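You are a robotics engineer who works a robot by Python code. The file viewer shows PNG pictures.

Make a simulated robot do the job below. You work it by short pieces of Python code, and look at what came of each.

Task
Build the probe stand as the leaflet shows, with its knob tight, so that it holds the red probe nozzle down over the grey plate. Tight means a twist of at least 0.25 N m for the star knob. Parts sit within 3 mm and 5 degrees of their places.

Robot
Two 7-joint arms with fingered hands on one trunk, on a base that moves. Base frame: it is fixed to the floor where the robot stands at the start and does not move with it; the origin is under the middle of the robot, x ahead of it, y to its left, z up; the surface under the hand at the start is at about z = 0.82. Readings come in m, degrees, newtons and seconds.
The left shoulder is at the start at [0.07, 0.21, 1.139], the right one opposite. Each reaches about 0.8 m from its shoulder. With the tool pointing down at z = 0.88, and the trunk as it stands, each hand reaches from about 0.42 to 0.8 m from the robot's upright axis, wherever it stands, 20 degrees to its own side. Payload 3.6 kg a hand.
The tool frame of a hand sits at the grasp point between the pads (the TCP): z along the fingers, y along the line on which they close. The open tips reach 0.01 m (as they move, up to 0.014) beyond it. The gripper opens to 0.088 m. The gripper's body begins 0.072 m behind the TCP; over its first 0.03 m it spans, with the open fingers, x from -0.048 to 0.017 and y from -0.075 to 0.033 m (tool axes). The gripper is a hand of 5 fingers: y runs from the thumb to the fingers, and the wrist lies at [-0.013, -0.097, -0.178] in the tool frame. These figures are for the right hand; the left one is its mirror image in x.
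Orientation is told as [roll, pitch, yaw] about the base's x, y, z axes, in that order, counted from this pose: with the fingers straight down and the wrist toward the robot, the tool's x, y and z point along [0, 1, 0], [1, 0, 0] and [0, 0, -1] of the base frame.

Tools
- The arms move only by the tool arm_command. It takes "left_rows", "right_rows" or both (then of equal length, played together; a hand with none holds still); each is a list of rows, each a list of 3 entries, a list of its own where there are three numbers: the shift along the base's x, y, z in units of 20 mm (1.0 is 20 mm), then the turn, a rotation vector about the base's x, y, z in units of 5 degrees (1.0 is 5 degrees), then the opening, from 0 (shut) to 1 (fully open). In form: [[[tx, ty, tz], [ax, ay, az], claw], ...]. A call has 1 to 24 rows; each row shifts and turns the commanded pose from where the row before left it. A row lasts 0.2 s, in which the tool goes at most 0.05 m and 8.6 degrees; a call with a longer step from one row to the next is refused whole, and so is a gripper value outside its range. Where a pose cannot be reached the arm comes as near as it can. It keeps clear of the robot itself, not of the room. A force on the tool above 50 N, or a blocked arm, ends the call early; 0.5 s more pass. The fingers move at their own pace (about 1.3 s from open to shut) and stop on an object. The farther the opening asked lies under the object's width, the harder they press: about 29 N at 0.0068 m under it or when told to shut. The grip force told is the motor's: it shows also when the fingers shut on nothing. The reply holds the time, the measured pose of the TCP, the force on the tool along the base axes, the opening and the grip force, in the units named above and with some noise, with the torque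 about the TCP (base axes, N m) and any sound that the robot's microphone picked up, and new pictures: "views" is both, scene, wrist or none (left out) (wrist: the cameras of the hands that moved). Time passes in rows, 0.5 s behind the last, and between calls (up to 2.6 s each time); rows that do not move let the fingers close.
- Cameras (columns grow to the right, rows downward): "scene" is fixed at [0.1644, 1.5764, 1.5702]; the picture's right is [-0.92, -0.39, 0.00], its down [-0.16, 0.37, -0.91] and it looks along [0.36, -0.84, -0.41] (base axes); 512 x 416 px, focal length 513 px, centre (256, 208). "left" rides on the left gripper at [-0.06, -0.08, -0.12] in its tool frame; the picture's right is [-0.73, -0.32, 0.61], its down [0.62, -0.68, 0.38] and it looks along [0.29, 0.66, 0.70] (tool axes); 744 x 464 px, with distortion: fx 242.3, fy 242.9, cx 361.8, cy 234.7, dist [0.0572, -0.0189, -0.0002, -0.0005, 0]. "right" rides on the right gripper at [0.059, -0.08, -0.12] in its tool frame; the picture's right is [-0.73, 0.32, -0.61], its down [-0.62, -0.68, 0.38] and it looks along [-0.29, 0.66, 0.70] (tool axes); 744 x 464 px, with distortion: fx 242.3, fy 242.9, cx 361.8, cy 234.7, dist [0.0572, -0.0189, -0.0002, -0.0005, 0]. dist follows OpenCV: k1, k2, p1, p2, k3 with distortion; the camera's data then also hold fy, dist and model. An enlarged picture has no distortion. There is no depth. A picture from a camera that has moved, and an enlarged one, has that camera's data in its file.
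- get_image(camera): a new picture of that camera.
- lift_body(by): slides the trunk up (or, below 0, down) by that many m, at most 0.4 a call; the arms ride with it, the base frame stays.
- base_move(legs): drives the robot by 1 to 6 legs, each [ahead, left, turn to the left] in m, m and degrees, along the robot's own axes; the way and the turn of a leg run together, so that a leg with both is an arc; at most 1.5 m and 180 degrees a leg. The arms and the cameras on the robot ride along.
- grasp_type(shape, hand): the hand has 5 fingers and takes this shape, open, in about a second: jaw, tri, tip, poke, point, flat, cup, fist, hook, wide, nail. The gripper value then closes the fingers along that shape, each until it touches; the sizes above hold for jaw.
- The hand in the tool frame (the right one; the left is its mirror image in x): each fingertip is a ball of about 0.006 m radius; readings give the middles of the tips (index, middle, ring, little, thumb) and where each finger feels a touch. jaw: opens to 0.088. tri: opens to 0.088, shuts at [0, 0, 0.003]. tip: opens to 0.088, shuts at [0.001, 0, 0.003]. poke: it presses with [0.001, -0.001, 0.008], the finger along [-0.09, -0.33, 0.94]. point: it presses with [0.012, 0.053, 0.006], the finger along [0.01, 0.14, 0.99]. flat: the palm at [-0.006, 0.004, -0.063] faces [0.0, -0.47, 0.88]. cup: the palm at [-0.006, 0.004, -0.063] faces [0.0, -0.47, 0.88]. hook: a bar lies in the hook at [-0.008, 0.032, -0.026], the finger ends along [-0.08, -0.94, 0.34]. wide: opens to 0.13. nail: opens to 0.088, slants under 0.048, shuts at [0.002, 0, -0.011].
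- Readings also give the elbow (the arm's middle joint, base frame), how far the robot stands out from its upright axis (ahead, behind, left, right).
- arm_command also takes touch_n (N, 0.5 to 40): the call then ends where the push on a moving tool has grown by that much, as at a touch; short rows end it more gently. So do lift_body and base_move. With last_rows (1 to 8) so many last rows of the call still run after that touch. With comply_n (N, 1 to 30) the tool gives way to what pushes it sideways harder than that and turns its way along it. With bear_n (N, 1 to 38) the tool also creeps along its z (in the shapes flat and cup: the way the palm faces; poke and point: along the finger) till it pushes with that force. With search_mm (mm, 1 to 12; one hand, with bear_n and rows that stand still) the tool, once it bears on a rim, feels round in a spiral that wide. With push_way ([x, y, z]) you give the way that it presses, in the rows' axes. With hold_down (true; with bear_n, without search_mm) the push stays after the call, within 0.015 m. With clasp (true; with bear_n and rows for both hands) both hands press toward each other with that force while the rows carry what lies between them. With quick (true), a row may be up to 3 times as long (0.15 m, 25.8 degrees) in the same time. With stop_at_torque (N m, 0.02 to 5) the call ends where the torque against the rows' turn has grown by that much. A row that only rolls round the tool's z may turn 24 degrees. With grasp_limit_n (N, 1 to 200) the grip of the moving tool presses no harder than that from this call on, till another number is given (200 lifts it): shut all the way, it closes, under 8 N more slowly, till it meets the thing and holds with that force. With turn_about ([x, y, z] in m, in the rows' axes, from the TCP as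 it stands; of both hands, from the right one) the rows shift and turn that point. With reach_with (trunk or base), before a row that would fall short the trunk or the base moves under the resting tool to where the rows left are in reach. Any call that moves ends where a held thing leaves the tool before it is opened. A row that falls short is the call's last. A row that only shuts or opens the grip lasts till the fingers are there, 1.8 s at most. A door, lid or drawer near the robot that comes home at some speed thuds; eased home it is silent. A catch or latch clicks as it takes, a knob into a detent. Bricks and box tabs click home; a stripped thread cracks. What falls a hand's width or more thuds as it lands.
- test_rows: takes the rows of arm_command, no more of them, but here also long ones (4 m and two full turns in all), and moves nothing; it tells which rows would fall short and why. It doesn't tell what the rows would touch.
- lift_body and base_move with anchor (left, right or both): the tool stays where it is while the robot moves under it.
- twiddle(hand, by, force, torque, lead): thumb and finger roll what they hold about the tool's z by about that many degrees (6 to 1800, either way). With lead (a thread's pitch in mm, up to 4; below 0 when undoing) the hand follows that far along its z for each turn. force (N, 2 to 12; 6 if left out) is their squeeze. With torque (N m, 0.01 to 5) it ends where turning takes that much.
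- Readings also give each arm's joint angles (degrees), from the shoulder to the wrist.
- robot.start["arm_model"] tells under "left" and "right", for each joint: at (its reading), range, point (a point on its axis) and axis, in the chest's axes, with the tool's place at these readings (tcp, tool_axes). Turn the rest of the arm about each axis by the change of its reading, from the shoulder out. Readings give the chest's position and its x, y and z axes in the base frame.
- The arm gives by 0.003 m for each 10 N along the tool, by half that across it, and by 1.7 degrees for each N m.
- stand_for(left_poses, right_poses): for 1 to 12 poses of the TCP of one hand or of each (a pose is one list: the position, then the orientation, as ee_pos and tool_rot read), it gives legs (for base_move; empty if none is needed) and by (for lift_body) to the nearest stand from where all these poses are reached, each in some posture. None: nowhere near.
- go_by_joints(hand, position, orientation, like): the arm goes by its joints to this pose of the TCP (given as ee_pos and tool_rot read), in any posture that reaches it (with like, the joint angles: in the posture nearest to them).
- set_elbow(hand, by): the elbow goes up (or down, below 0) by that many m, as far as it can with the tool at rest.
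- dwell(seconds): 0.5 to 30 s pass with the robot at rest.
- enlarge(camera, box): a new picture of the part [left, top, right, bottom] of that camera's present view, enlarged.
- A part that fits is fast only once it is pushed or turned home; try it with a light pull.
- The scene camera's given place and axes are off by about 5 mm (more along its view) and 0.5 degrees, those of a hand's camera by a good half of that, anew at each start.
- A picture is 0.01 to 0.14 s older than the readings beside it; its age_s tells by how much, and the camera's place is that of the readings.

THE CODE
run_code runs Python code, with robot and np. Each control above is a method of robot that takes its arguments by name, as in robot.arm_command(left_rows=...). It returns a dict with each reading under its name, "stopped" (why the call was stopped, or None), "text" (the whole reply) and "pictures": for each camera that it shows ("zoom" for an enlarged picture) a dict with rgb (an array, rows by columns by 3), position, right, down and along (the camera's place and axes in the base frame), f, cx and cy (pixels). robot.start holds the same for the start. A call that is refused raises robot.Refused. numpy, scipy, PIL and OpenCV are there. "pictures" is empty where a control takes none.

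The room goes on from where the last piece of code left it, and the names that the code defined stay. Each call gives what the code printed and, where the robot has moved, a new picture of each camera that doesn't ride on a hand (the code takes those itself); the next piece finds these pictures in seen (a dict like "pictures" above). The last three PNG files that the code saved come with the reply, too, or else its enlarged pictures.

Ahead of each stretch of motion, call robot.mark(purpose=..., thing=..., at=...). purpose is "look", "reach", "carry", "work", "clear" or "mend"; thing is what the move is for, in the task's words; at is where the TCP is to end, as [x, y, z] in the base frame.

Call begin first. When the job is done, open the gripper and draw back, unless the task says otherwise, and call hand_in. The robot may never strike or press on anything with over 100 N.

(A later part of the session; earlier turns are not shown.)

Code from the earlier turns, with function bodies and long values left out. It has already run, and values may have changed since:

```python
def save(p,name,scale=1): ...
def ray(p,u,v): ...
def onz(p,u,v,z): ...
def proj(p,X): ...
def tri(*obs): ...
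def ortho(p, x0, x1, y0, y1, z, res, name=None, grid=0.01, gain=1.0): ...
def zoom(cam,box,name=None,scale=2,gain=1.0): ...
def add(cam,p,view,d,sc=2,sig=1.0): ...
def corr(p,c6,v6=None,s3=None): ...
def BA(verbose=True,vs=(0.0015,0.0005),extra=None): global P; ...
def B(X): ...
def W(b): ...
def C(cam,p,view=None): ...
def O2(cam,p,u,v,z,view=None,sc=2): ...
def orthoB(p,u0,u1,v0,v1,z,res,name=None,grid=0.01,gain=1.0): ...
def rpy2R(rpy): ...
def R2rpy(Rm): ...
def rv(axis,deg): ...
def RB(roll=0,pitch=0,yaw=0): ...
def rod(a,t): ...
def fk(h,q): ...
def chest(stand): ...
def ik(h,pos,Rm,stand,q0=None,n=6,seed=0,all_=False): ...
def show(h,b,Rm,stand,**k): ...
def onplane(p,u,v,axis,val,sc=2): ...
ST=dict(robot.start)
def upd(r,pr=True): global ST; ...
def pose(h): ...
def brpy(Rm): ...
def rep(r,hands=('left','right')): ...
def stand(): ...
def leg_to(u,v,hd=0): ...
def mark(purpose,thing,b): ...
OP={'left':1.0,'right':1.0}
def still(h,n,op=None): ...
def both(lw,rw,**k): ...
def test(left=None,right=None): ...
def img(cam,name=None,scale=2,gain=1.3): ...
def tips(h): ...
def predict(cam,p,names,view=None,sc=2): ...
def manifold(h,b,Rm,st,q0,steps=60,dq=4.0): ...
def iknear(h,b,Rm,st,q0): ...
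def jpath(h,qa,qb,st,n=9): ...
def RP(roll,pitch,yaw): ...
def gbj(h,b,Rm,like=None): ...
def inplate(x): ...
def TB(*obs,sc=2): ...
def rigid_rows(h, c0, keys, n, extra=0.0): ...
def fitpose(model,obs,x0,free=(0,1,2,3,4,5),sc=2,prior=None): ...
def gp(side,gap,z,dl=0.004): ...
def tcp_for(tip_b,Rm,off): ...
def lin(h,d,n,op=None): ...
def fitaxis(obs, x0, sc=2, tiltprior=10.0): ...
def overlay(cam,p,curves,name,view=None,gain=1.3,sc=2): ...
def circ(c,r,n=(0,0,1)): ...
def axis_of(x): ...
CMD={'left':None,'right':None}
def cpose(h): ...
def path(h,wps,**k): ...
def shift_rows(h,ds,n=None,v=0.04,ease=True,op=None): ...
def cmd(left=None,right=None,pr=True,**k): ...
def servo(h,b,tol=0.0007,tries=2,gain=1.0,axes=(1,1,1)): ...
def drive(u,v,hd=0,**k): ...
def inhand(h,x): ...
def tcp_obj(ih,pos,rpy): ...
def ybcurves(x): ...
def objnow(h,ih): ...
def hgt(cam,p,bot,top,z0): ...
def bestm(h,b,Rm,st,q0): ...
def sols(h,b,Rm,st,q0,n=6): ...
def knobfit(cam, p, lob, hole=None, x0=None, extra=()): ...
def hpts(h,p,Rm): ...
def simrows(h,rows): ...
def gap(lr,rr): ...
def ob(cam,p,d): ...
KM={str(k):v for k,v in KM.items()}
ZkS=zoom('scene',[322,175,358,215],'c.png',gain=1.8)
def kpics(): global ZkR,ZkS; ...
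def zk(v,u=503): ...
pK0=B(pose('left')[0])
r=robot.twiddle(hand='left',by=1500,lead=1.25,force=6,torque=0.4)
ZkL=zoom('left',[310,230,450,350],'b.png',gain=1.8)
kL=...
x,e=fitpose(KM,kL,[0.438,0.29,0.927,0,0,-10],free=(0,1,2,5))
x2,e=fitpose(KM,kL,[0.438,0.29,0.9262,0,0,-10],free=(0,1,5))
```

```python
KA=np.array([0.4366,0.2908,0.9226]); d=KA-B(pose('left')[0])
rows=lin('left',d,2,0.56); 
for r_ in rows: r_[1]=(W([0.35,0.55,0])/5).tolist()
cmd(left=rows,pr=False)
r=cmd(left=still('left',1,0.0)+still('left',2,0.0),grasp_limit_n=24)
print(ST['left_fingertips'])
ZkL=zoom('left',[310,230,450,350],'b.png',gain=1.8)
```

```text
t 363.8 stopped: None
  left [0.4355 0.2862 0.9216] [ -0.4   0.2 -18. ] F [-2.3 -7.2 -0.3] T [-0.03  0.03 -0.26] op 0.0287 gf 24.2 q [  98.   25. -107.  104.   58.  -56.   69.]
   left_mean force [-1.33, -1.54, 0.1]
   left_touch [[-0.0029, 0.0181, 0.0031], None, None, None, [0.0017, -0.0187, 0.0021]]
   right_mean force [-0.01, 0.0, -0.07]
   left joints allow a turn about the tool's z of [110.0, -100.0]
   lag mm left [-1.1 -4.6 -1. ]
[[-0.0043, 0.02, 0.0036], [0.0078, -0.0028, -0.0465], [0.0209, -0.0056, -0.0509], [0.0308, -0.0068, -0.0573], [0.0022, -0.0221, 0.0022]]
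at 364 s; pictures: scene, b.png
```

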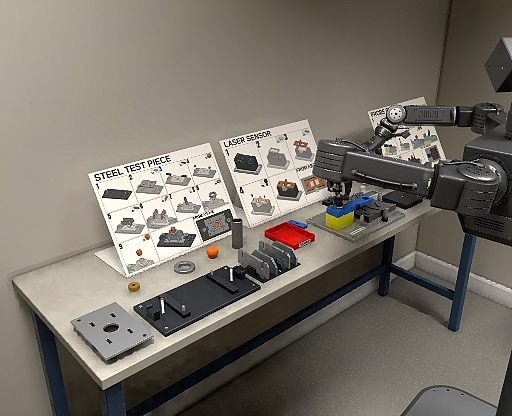

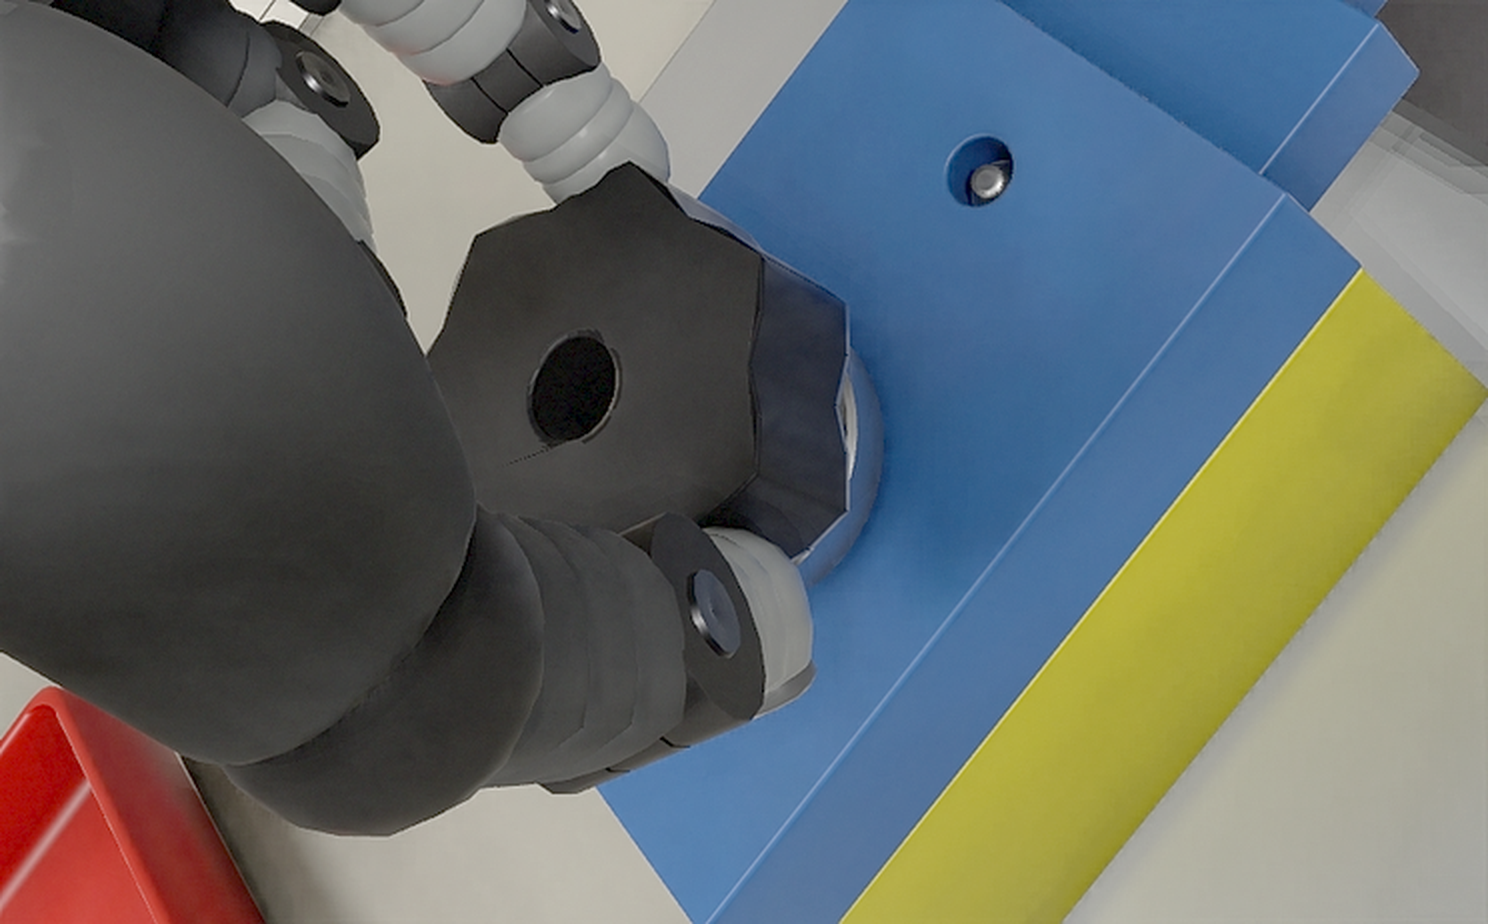

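```python
mark('mend','star knob',KA)
cmd(left=still('left',1,0.56))
d=KA-B(pose('left')[0]); print(np.round(d,4))
if np.linalg.norm(d[:2])>0.001: cmd(left=lin('left',[d[0],d[1],0],1)+still('left',1))
ZkL=zoom('left',[310,230,450,350],'b.png',gain=1.8)
```

```text
t 365.9 stopped: None
  left [0.4341 0.2875 0.9226] [ -0.4   0.2 -18. ] F [ 0.2  0.3 -0.7] T [-0.03 -0.    0.02] op 0.0495 gf 0.1 q [  98.   24. -107.  104.   58.  -56.   69.]
   left_mean force [-0.66, -1.66, -0.09]
   right_mean force [0.07, -0.07, -0.17]
   left joints allow a turn about the tool's z of [110.0, -100.0]
   lag mm left [-2.5 -3.3 -0. ]
[0.0025 0.0033 0.    ]
t 367.3 stopped: None
  left [0.4377 0.2939 0.9229] [ -0.5   0.2 -17.5] F [ 0.1 -0.1  0.1] T [ 0.02  0.03 -0.03] op 0.0492 gf 0.0 q [  98.   25. -107.  104.   59.  -56.   68.]
   left joints allow a turn about the tool's z of [100.0, -100.0]
   lag mm left [-1.4 -0.2  0.3]
at 367 s; pictures: scene, b.png
```

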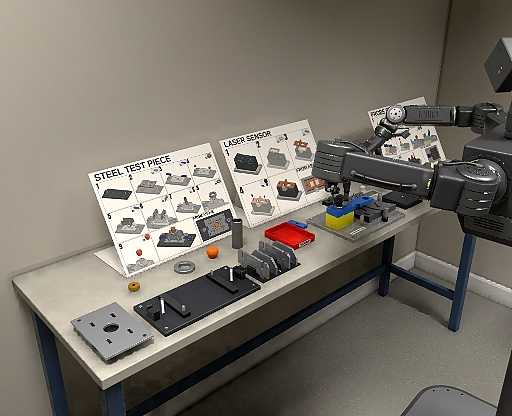

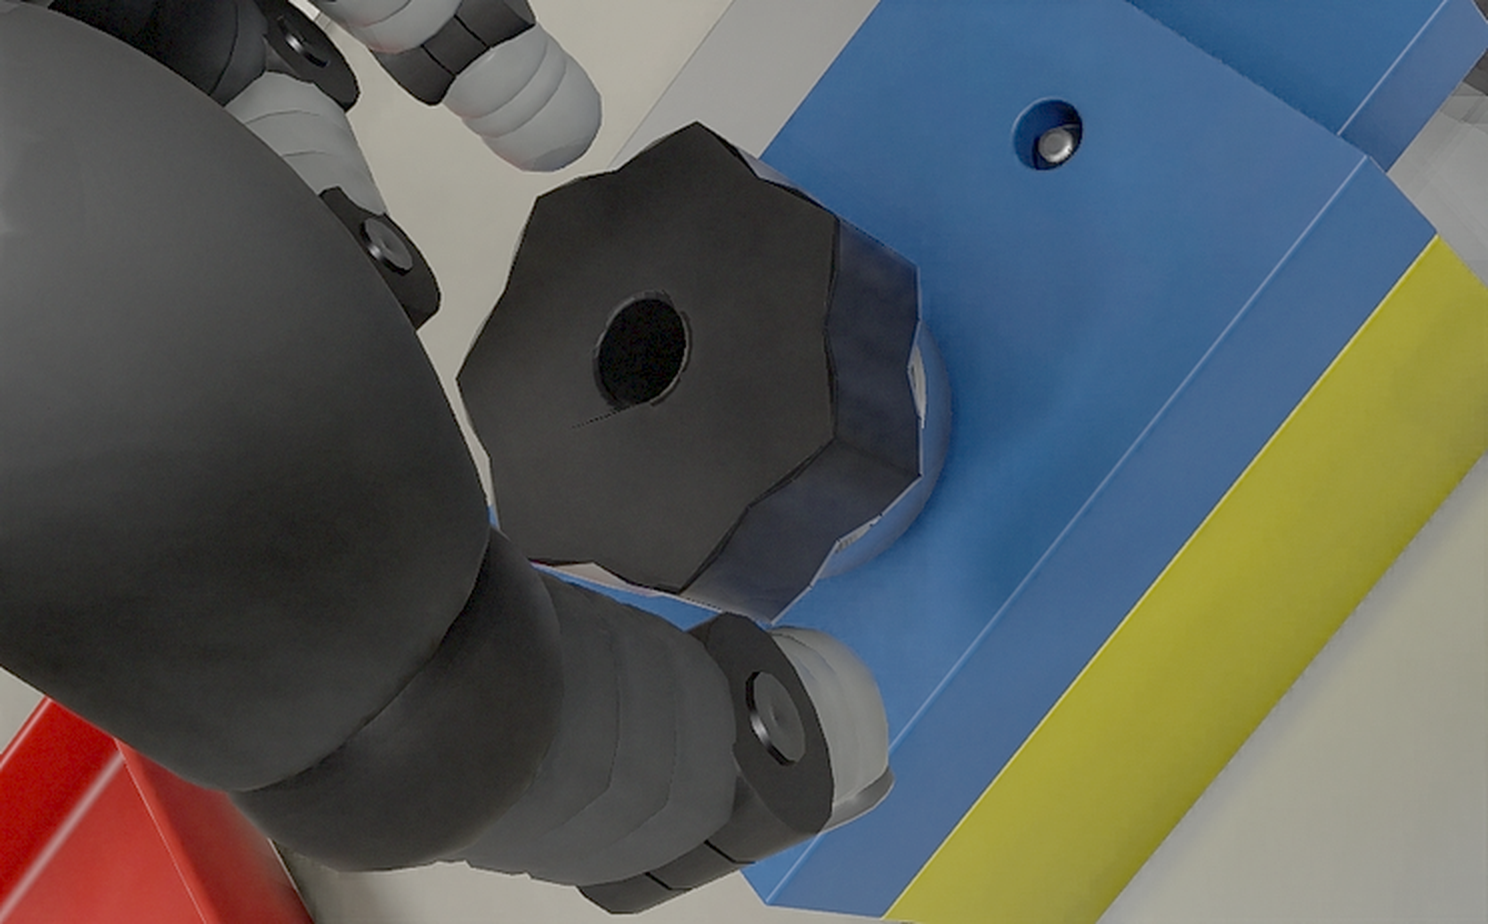

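```python
kL=ob('left',ZkL,{'c':(644,350),'0':(537,197),'1':(697,122),'2':(838,218),'3':(835,439),'4':(683,593),'6':(457,380),'b2':(919,267),'b3':(920,475),'b4':(772,621)})
x,e=fitpose(KM,kL,[0.438,0.29,0.927,0,0,-10],free=(0,1,2,5)); print(np.round(x,4),e, np.round(inhand('left',x)[0],4))
for z in(0.925,0.9262):
    x2,e=fitpose(KM,kL,[0.438,0.29,z,0,0,-10],free=(0,1,5)); print(np.round(x2,4),np.round(inhand('left',x2)[0],4))
print('dowel',O2('left',ZkL,1056,145,0.8955),'FR',O2('left',ZkL,1366,155,0.8973),'NR',O2('left',ZkL,766,903,0.8973)); print(ST['left_fingertips'])
```

```text
[ 0.4376  0.2915  0.926   0.      0.     -7.5657] [0.1 0.2 0.1 0.3 0.3 0.5 0.1 0.1 0.2 0.3] [-0.0024  0.0006 -0.0031]
[ 0.4383  0.2917  0.925   0.      0.     -7.5695] [-0.0019  0.0012 -0.0021]
[ 0.4374  0.2915  0.9262  0.      0.     -7.5649] [-0.0024  0.0004 -0.0033]
dowel [0.4379 0.257  0.8955] FR [0.4129 0.2429 0.8973] NR [0.4134 0.3239 0.8973]
[[0.0004, 0.029, 0.0028], [0.0073, -0.0027, -0.0393], [0.0204, -0.0062, -0.0461], [0.0307, -0.007, -0.052], [0.0, -0.0314, 0.0021]]
at 367 s; pictures: none, as the robot has not moved
```

```python
r=cmd(left=lin('left',[-0.0004,-0.0013,0],1,0.5)+still('left',1,0.0)+still('left',2,0.0),grasp_limit_n=18)
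print(ST['left_fingertips'])
ZkL=zoom('left',[310,230,450,350],'b.png',gain=1.8)
```

```text
t 369.3 stopped: None
  left [0.4375 0.2924 0.9222] [ -0.5   0.2 -17.5] F [ 1.2 -0.1  0.9] T [0.   0.   0.03] op 0.031 gf 18.1 q [  98.   25. -106.  104.   59.  -57.   68.]
   left_mean force [1.74, 0.4, 0.37]
   left_touch [[-0.0012, 0.0195, 0.0031], None, None, None, [0.0005, -0.0185, 0.0017]]
   right_mean force [-0.09, -0.1, 0.23]
   left joints allow a turn about the tool's z of [110.0, -100.0]
   lag mm left [-1.2 -0.4 -0.4]
[[-0.0013, 0.0228, 0.0033], [0.0067, -0.0031, -0.0475], [0.0211, -0.0054, -0.052], [0.0305, -0.0073, -0.0583], [0.0006, -0.0228, 0.0017]]
at 369 s; pictures: scene, b.png
```

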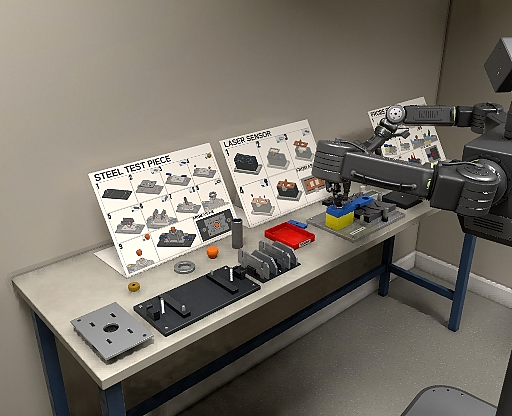

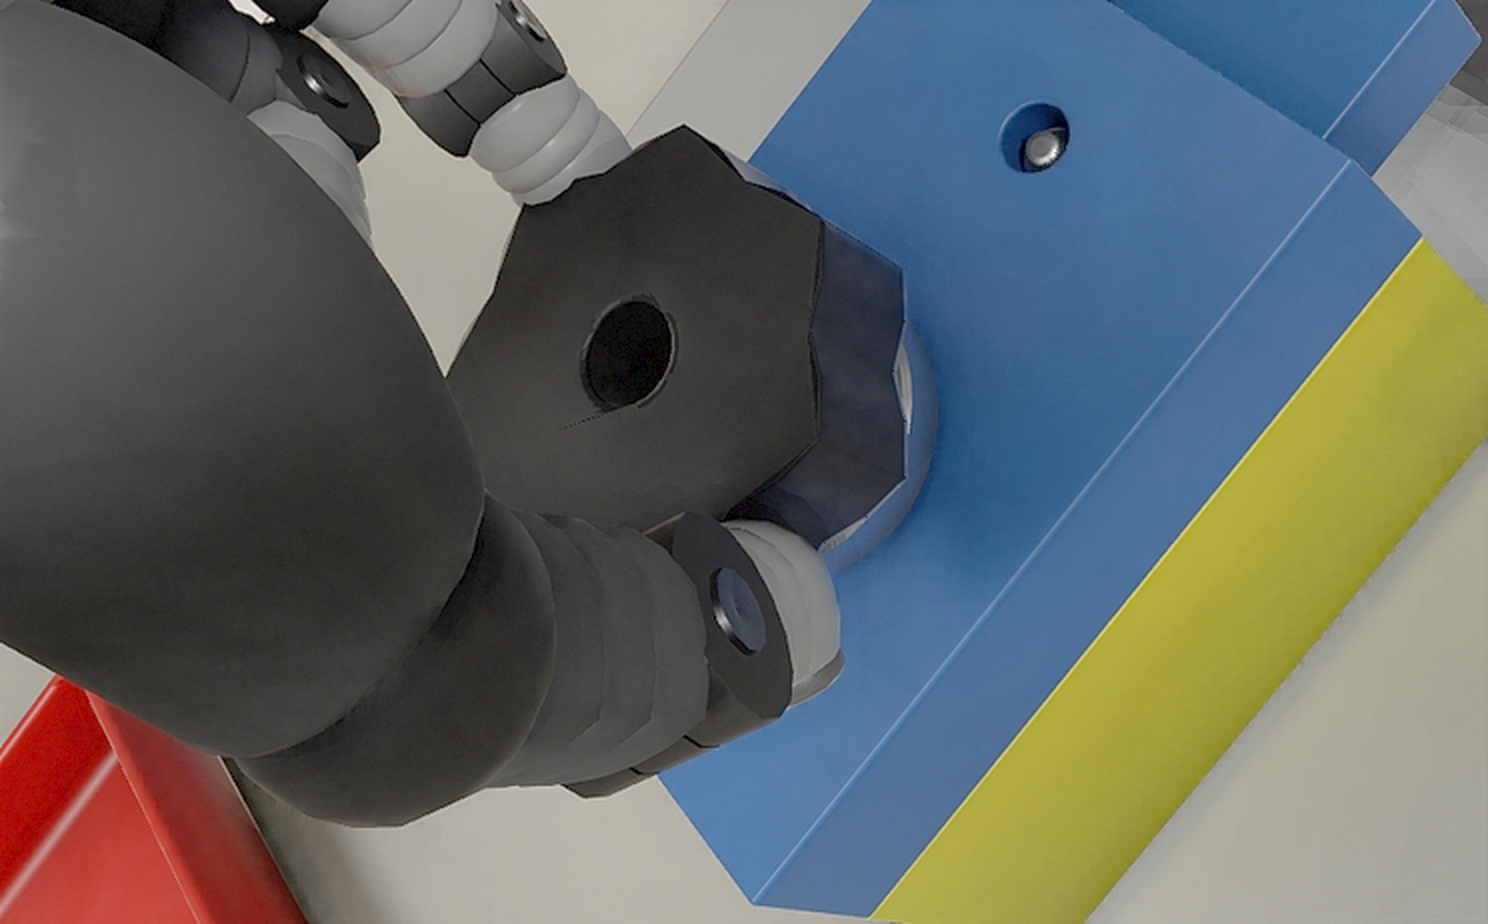

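```python
mark('work','star knob',KA)
y0=brpy(pose('left')[1])[2]
r=cmd(left=[[[0,0,0],[0,0,-0.5],0.0] for _ in range(24)],stop_at_torque=0.4)
print('turned',brpy(pose('left')[1])[2]-y0,ST['left_fingertips'])
print([k for k in r if 'sound' in k], r.get('sound'))
ZkL=zoom('left',[310,230,450,350],'b.png',gain=1.8); kpics()
```

```text
t 373.1 stopped: stopped in row 11 (left hand): the torque grew by the amount asked; the commanded pose is now the measured one
  left [0.4381 0.291  0.9226] [ -0.5   0.1 -40.2] F [-2.4  0.1  0.5] T [-0.01  0.02  0.38] op 0.0298 gf 17.8 q [  96.   28. -107.   99.   73.  -43.   35.]
   left_touch [[0.0001, 0.0192, 0.0026], None, None, None, [-0.0013, -0.0194, 0.0021]]
   left joints allow a turn about the tool's z of [80.0, -120.0]
turned -22.79999999999999 [[0.001, 0.021, 0.003], [0.0076, -0.001, -0.0493], [0.0214, -0.0028, -0.0553], [0.0306, -0.0036, -0.0595], [-0.0019, -0.0248, 0.0024]]
[] None
at 373 s; pictures: scene, b.png, a.png, c.png
```

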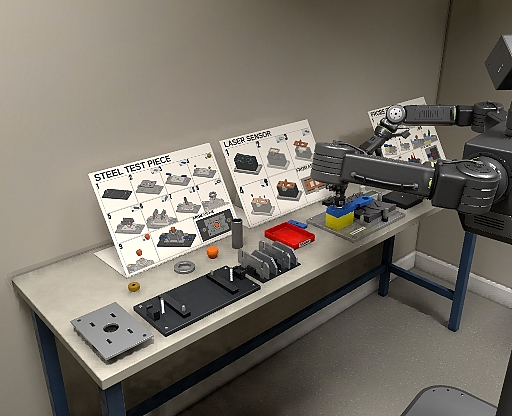

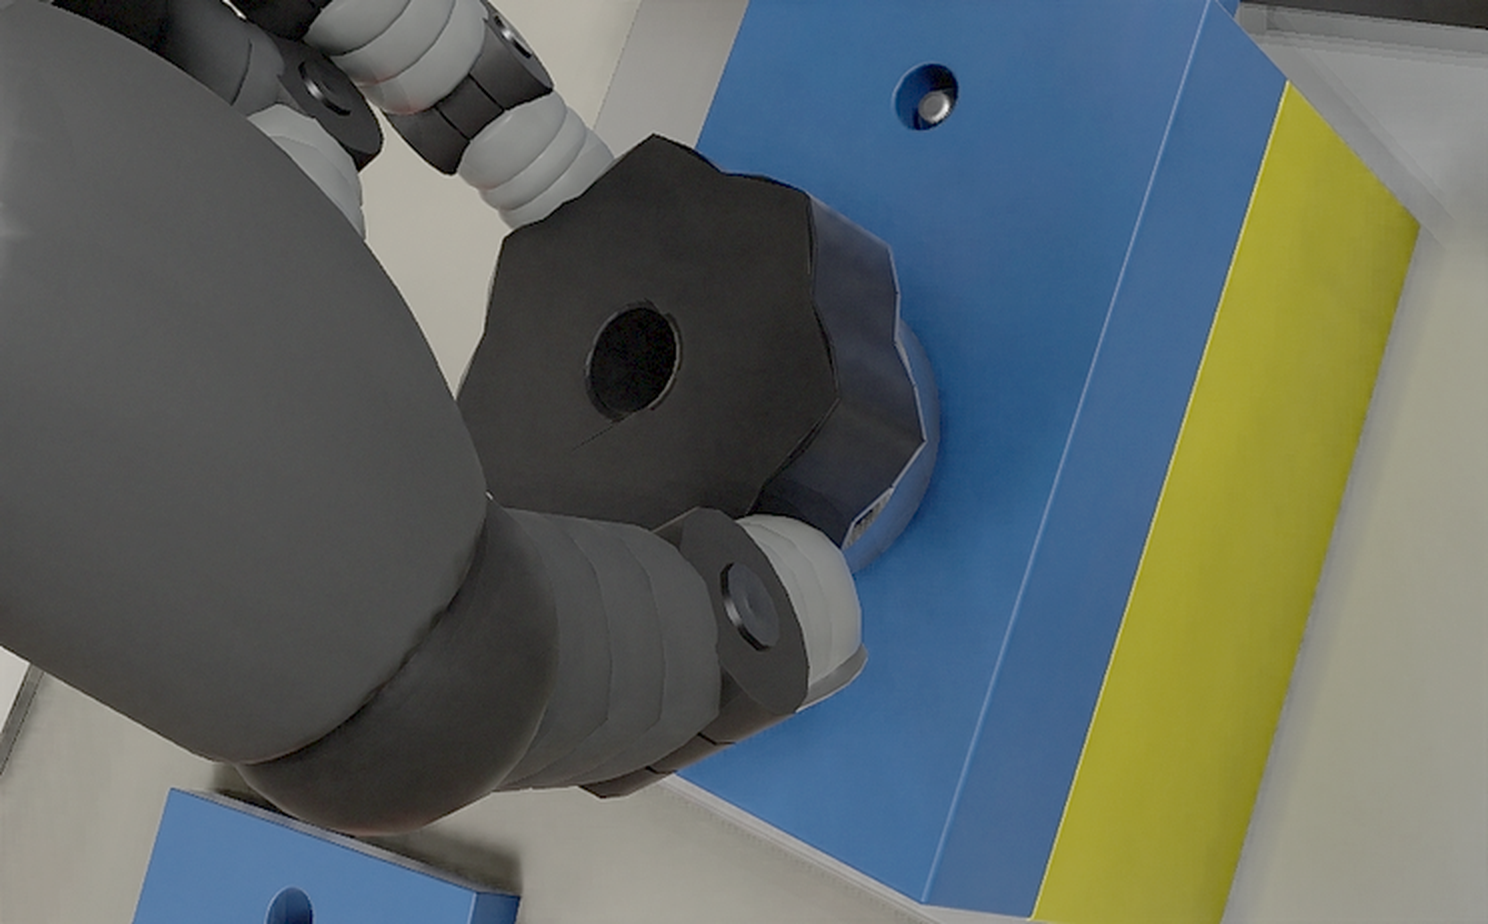

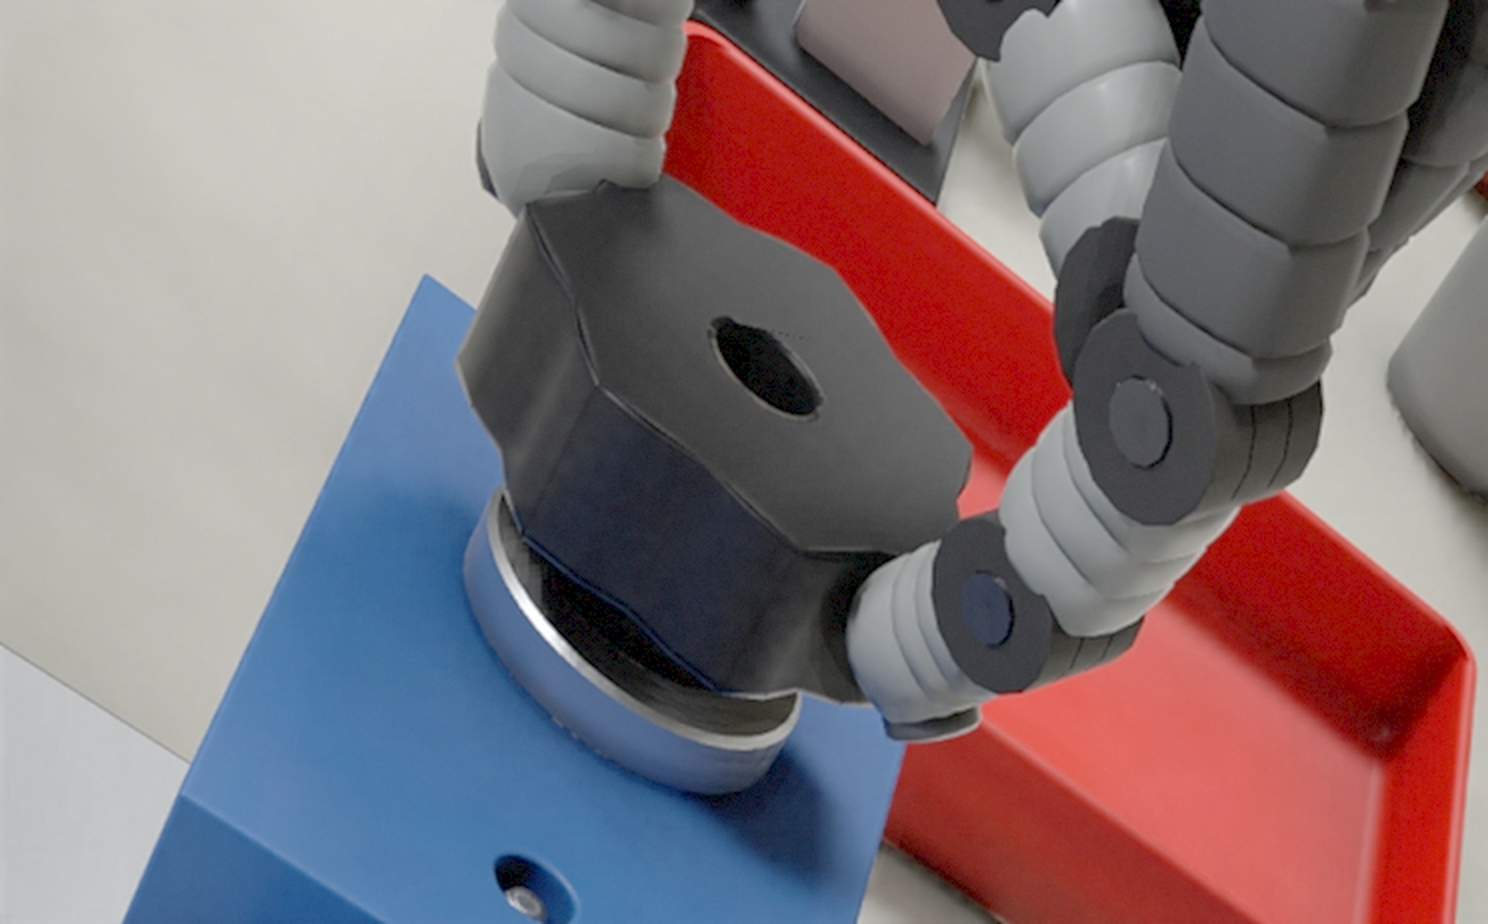

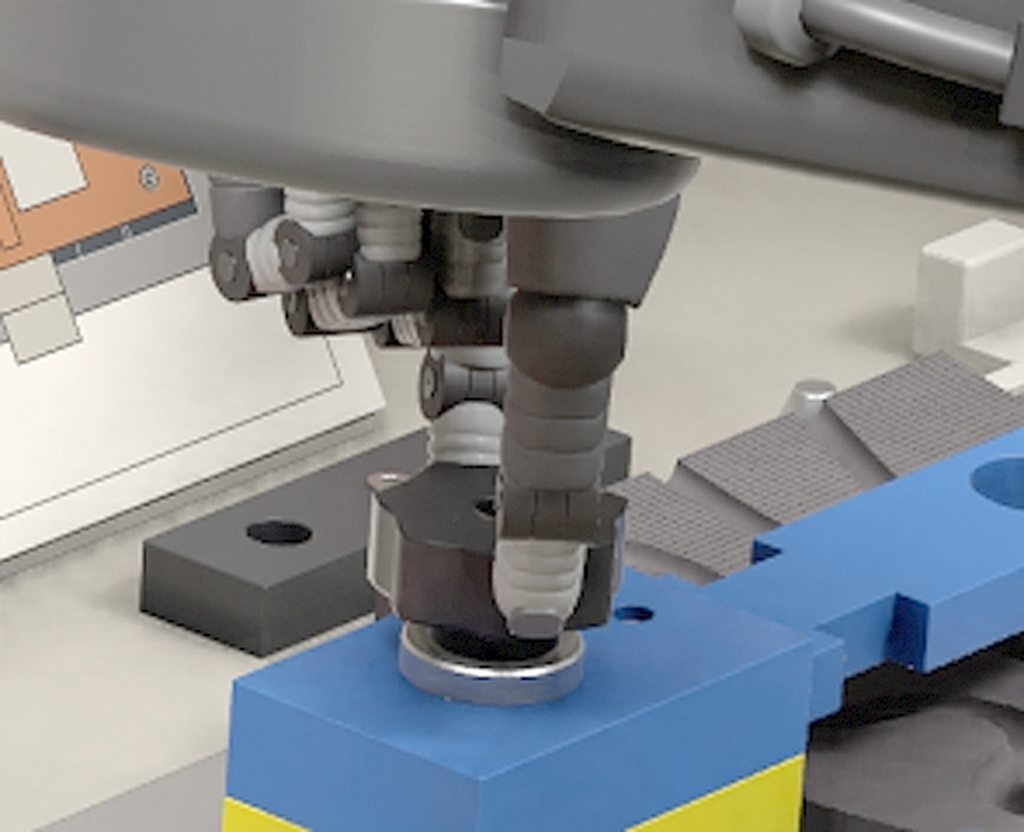

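```python
mark('clear','star knob',[0.43,0.41,0.99])
CMD['left']=None
cmd(left=still('left',1,0.62),pr=False)
upd(robot.grasp_type(shape='tri',hand='right')); OP['right']=1.0; print(ST['right_fingertips'])
p0=B(pose('left')[0]); CMD['left']=None
BU=np.array([0.538,-0.124,0.841])
lr,rr=both([(p0+[0,0.002,0.035],None,0.62),([0.43,0.41,0.99],RB(0,0,-60),0.62)],[([0.53,-0.09,0.925],RB(0,0,54),0.6),(BU+[0,0,0.03],RB(0,0,50),0.56)],v=0.03)
t=test(left=lr,right=rr)
if 'every row' in t['text']:
    mark('reach','brass bush',BU); cmd(left=lr,right=rr); print(ST['right_fingertips'])
ZbR=zoom('right',[280,220,440,370],'a.png',gain=1.4); L10=img('left','b.png'); ZS=zoom('scene',[318,180,400,235],'c.png',gain=1.6)
```

```text
t 375.6 stopped: None
  left [0.4379 0.2913 0.9224] [ -0.3   0.1 -40.9] F [-0.4  0.2  0. ] T [0.   0.   0.02] op 0.0555 gf 0.1 q [  96.   28. -107.   99.   74.  -42.   34.]
  right [0.4949 0.0611 0.9547] [ 0.4 -0.3 70.2] F [ 0.8 -0.6  0.7] T [-0.02 -0.01  0.01] op 0.0804 gf 0.1 q [ 91.  56. -94.  85. 116. -58. -43.]
[[0.0072, 0.0492, 0.0029], [-0.008, 0.0449, 0.0038], [-0.0214, -0.0053, -0.0462], [-0.0313, -0.0067, -0.0526], [0.0004, -0.05, 0.001]]
test: every row is in reach
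left fingertips at the last pose, as now bent (base frame): [[0.564, 0.165, 0.988], [0.568, 0.202, 1.03], [0.581, 0.206, 1.038], [0.591, 0.208, 1.043], [0.558, 0.232, 0.988]]
right fingertips at the last pose, as now bent (base frame): [[0.48, -0.306, 0.869], [0.485, -0.321, 0.869], [0.443, -0.355, 0.917], [0.447, -0.365, 0.923], [0.394, -0.355, 0.87]]
t 378.3 stopped: None
  left [0.4309 0.4105 0.9899] [ -0.2  -0.5 -60. ] F [ 1.1 -0.  -0.4] T [ 0.01 -0.03  0.03] op 0.0555 gf 0.0 q [ 95.  46. -94.  97. 106. -54. -20.]
  right [ 0.5373 -0.1215  0.873 ] [ 0.3 -0.4 50.4] F [ 0.5  0.2 -0.8] T [0.01 0.   0.01] op 0.0491 gf 0.2 q [ 74.  60. -85.  58. 120. -56. -60.]
   left joints allow a turn about the tool's z of [50.0, -150.0]
   right joints allow a turn about the tool's z of [150.0, -20.0]
   lag mm left [ 0.9  0.5 -0.1]
   lag mm right [-0.7  2.5  2. ]
[[0.0076, 0.0317, 0.0028], [-0.0071, 0.0306, 0.0034], [-0.0196, -0.0063, -0.0475], [-0.0313, -0.0067, -0.0526], [-0.0003, -0.0307, 0.0025]]
at 378 s; pictures: scene, a.png, b.png, c.png
```

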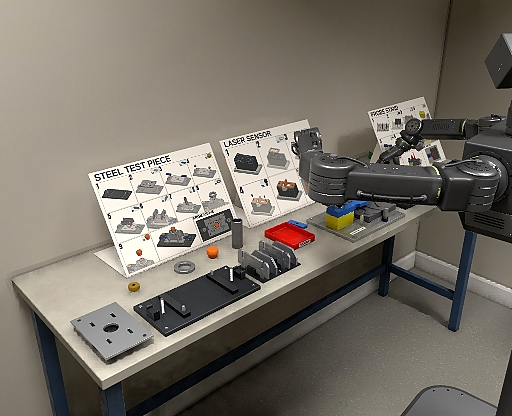

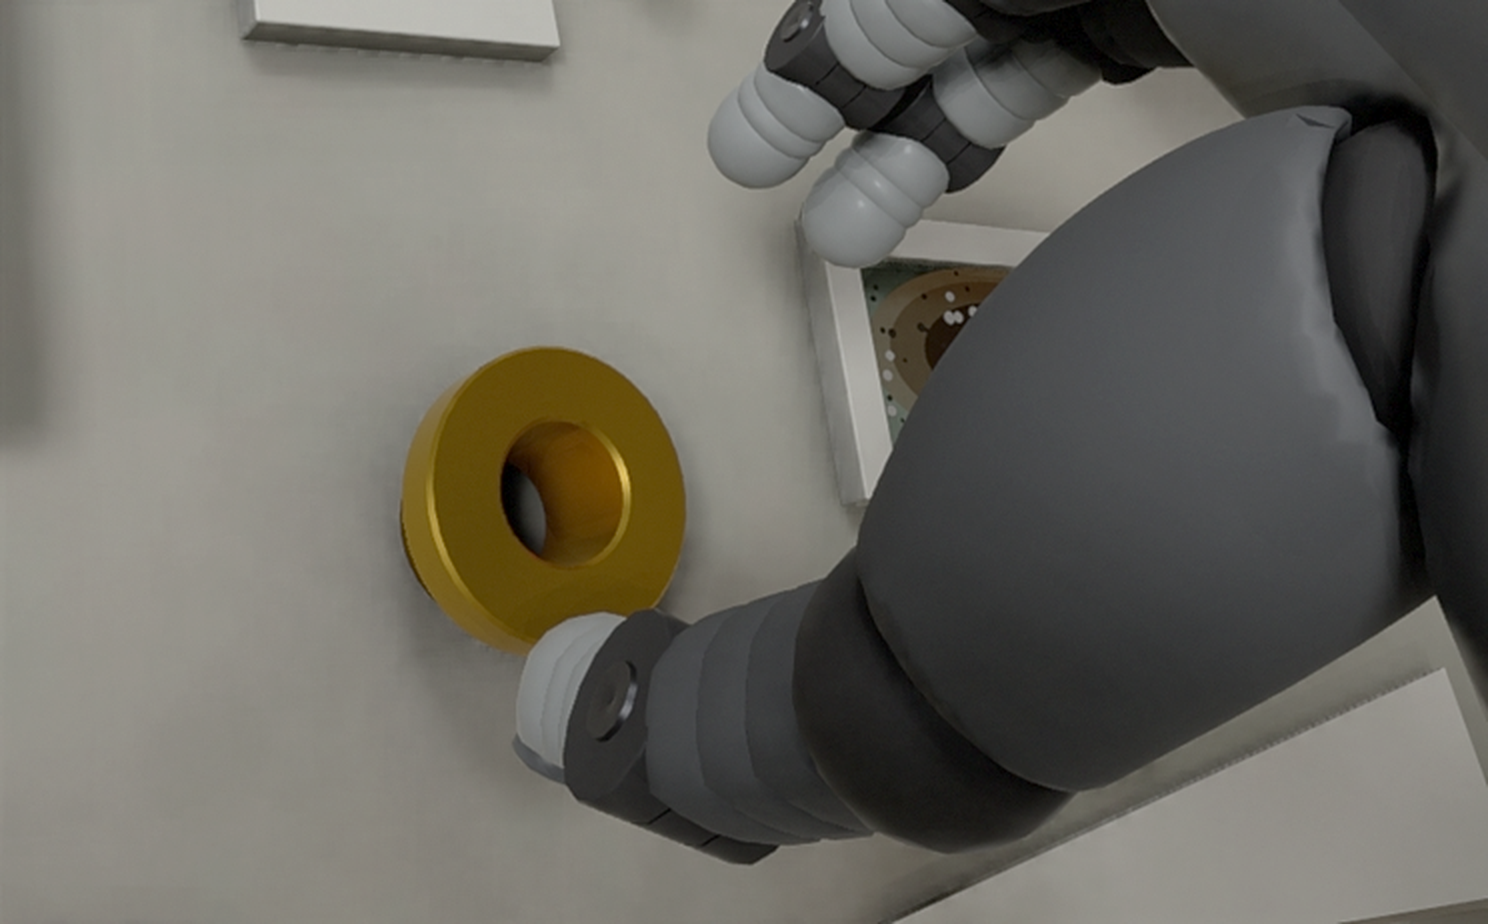

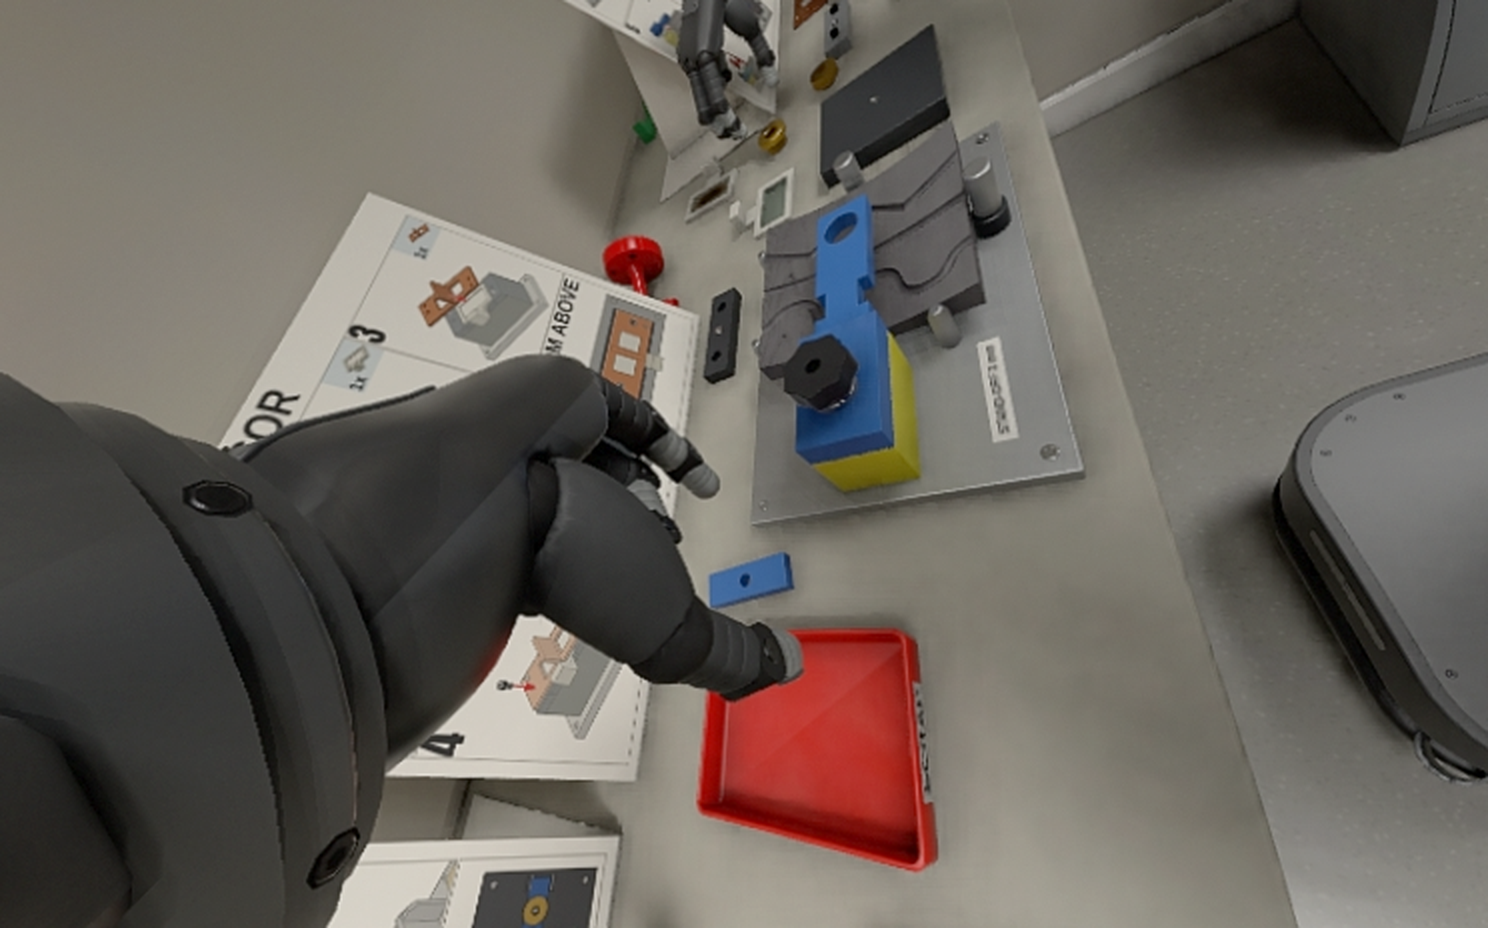

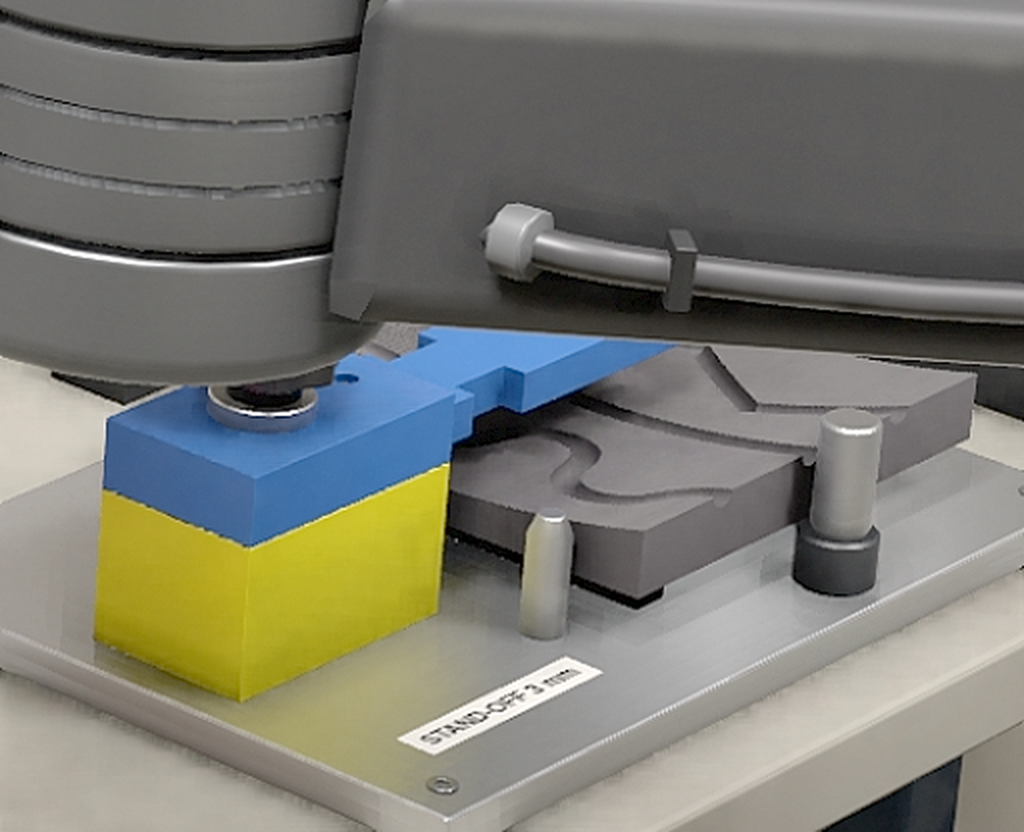

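```python
ZbL=zoom('left',[345,25,405,85],'a.png',gain=1.6); ZaL=zoom('left',[365,50,555,270],'b.png',gain=1.4)
```

```text
at 378 s; pictures: a.png, b.png
```

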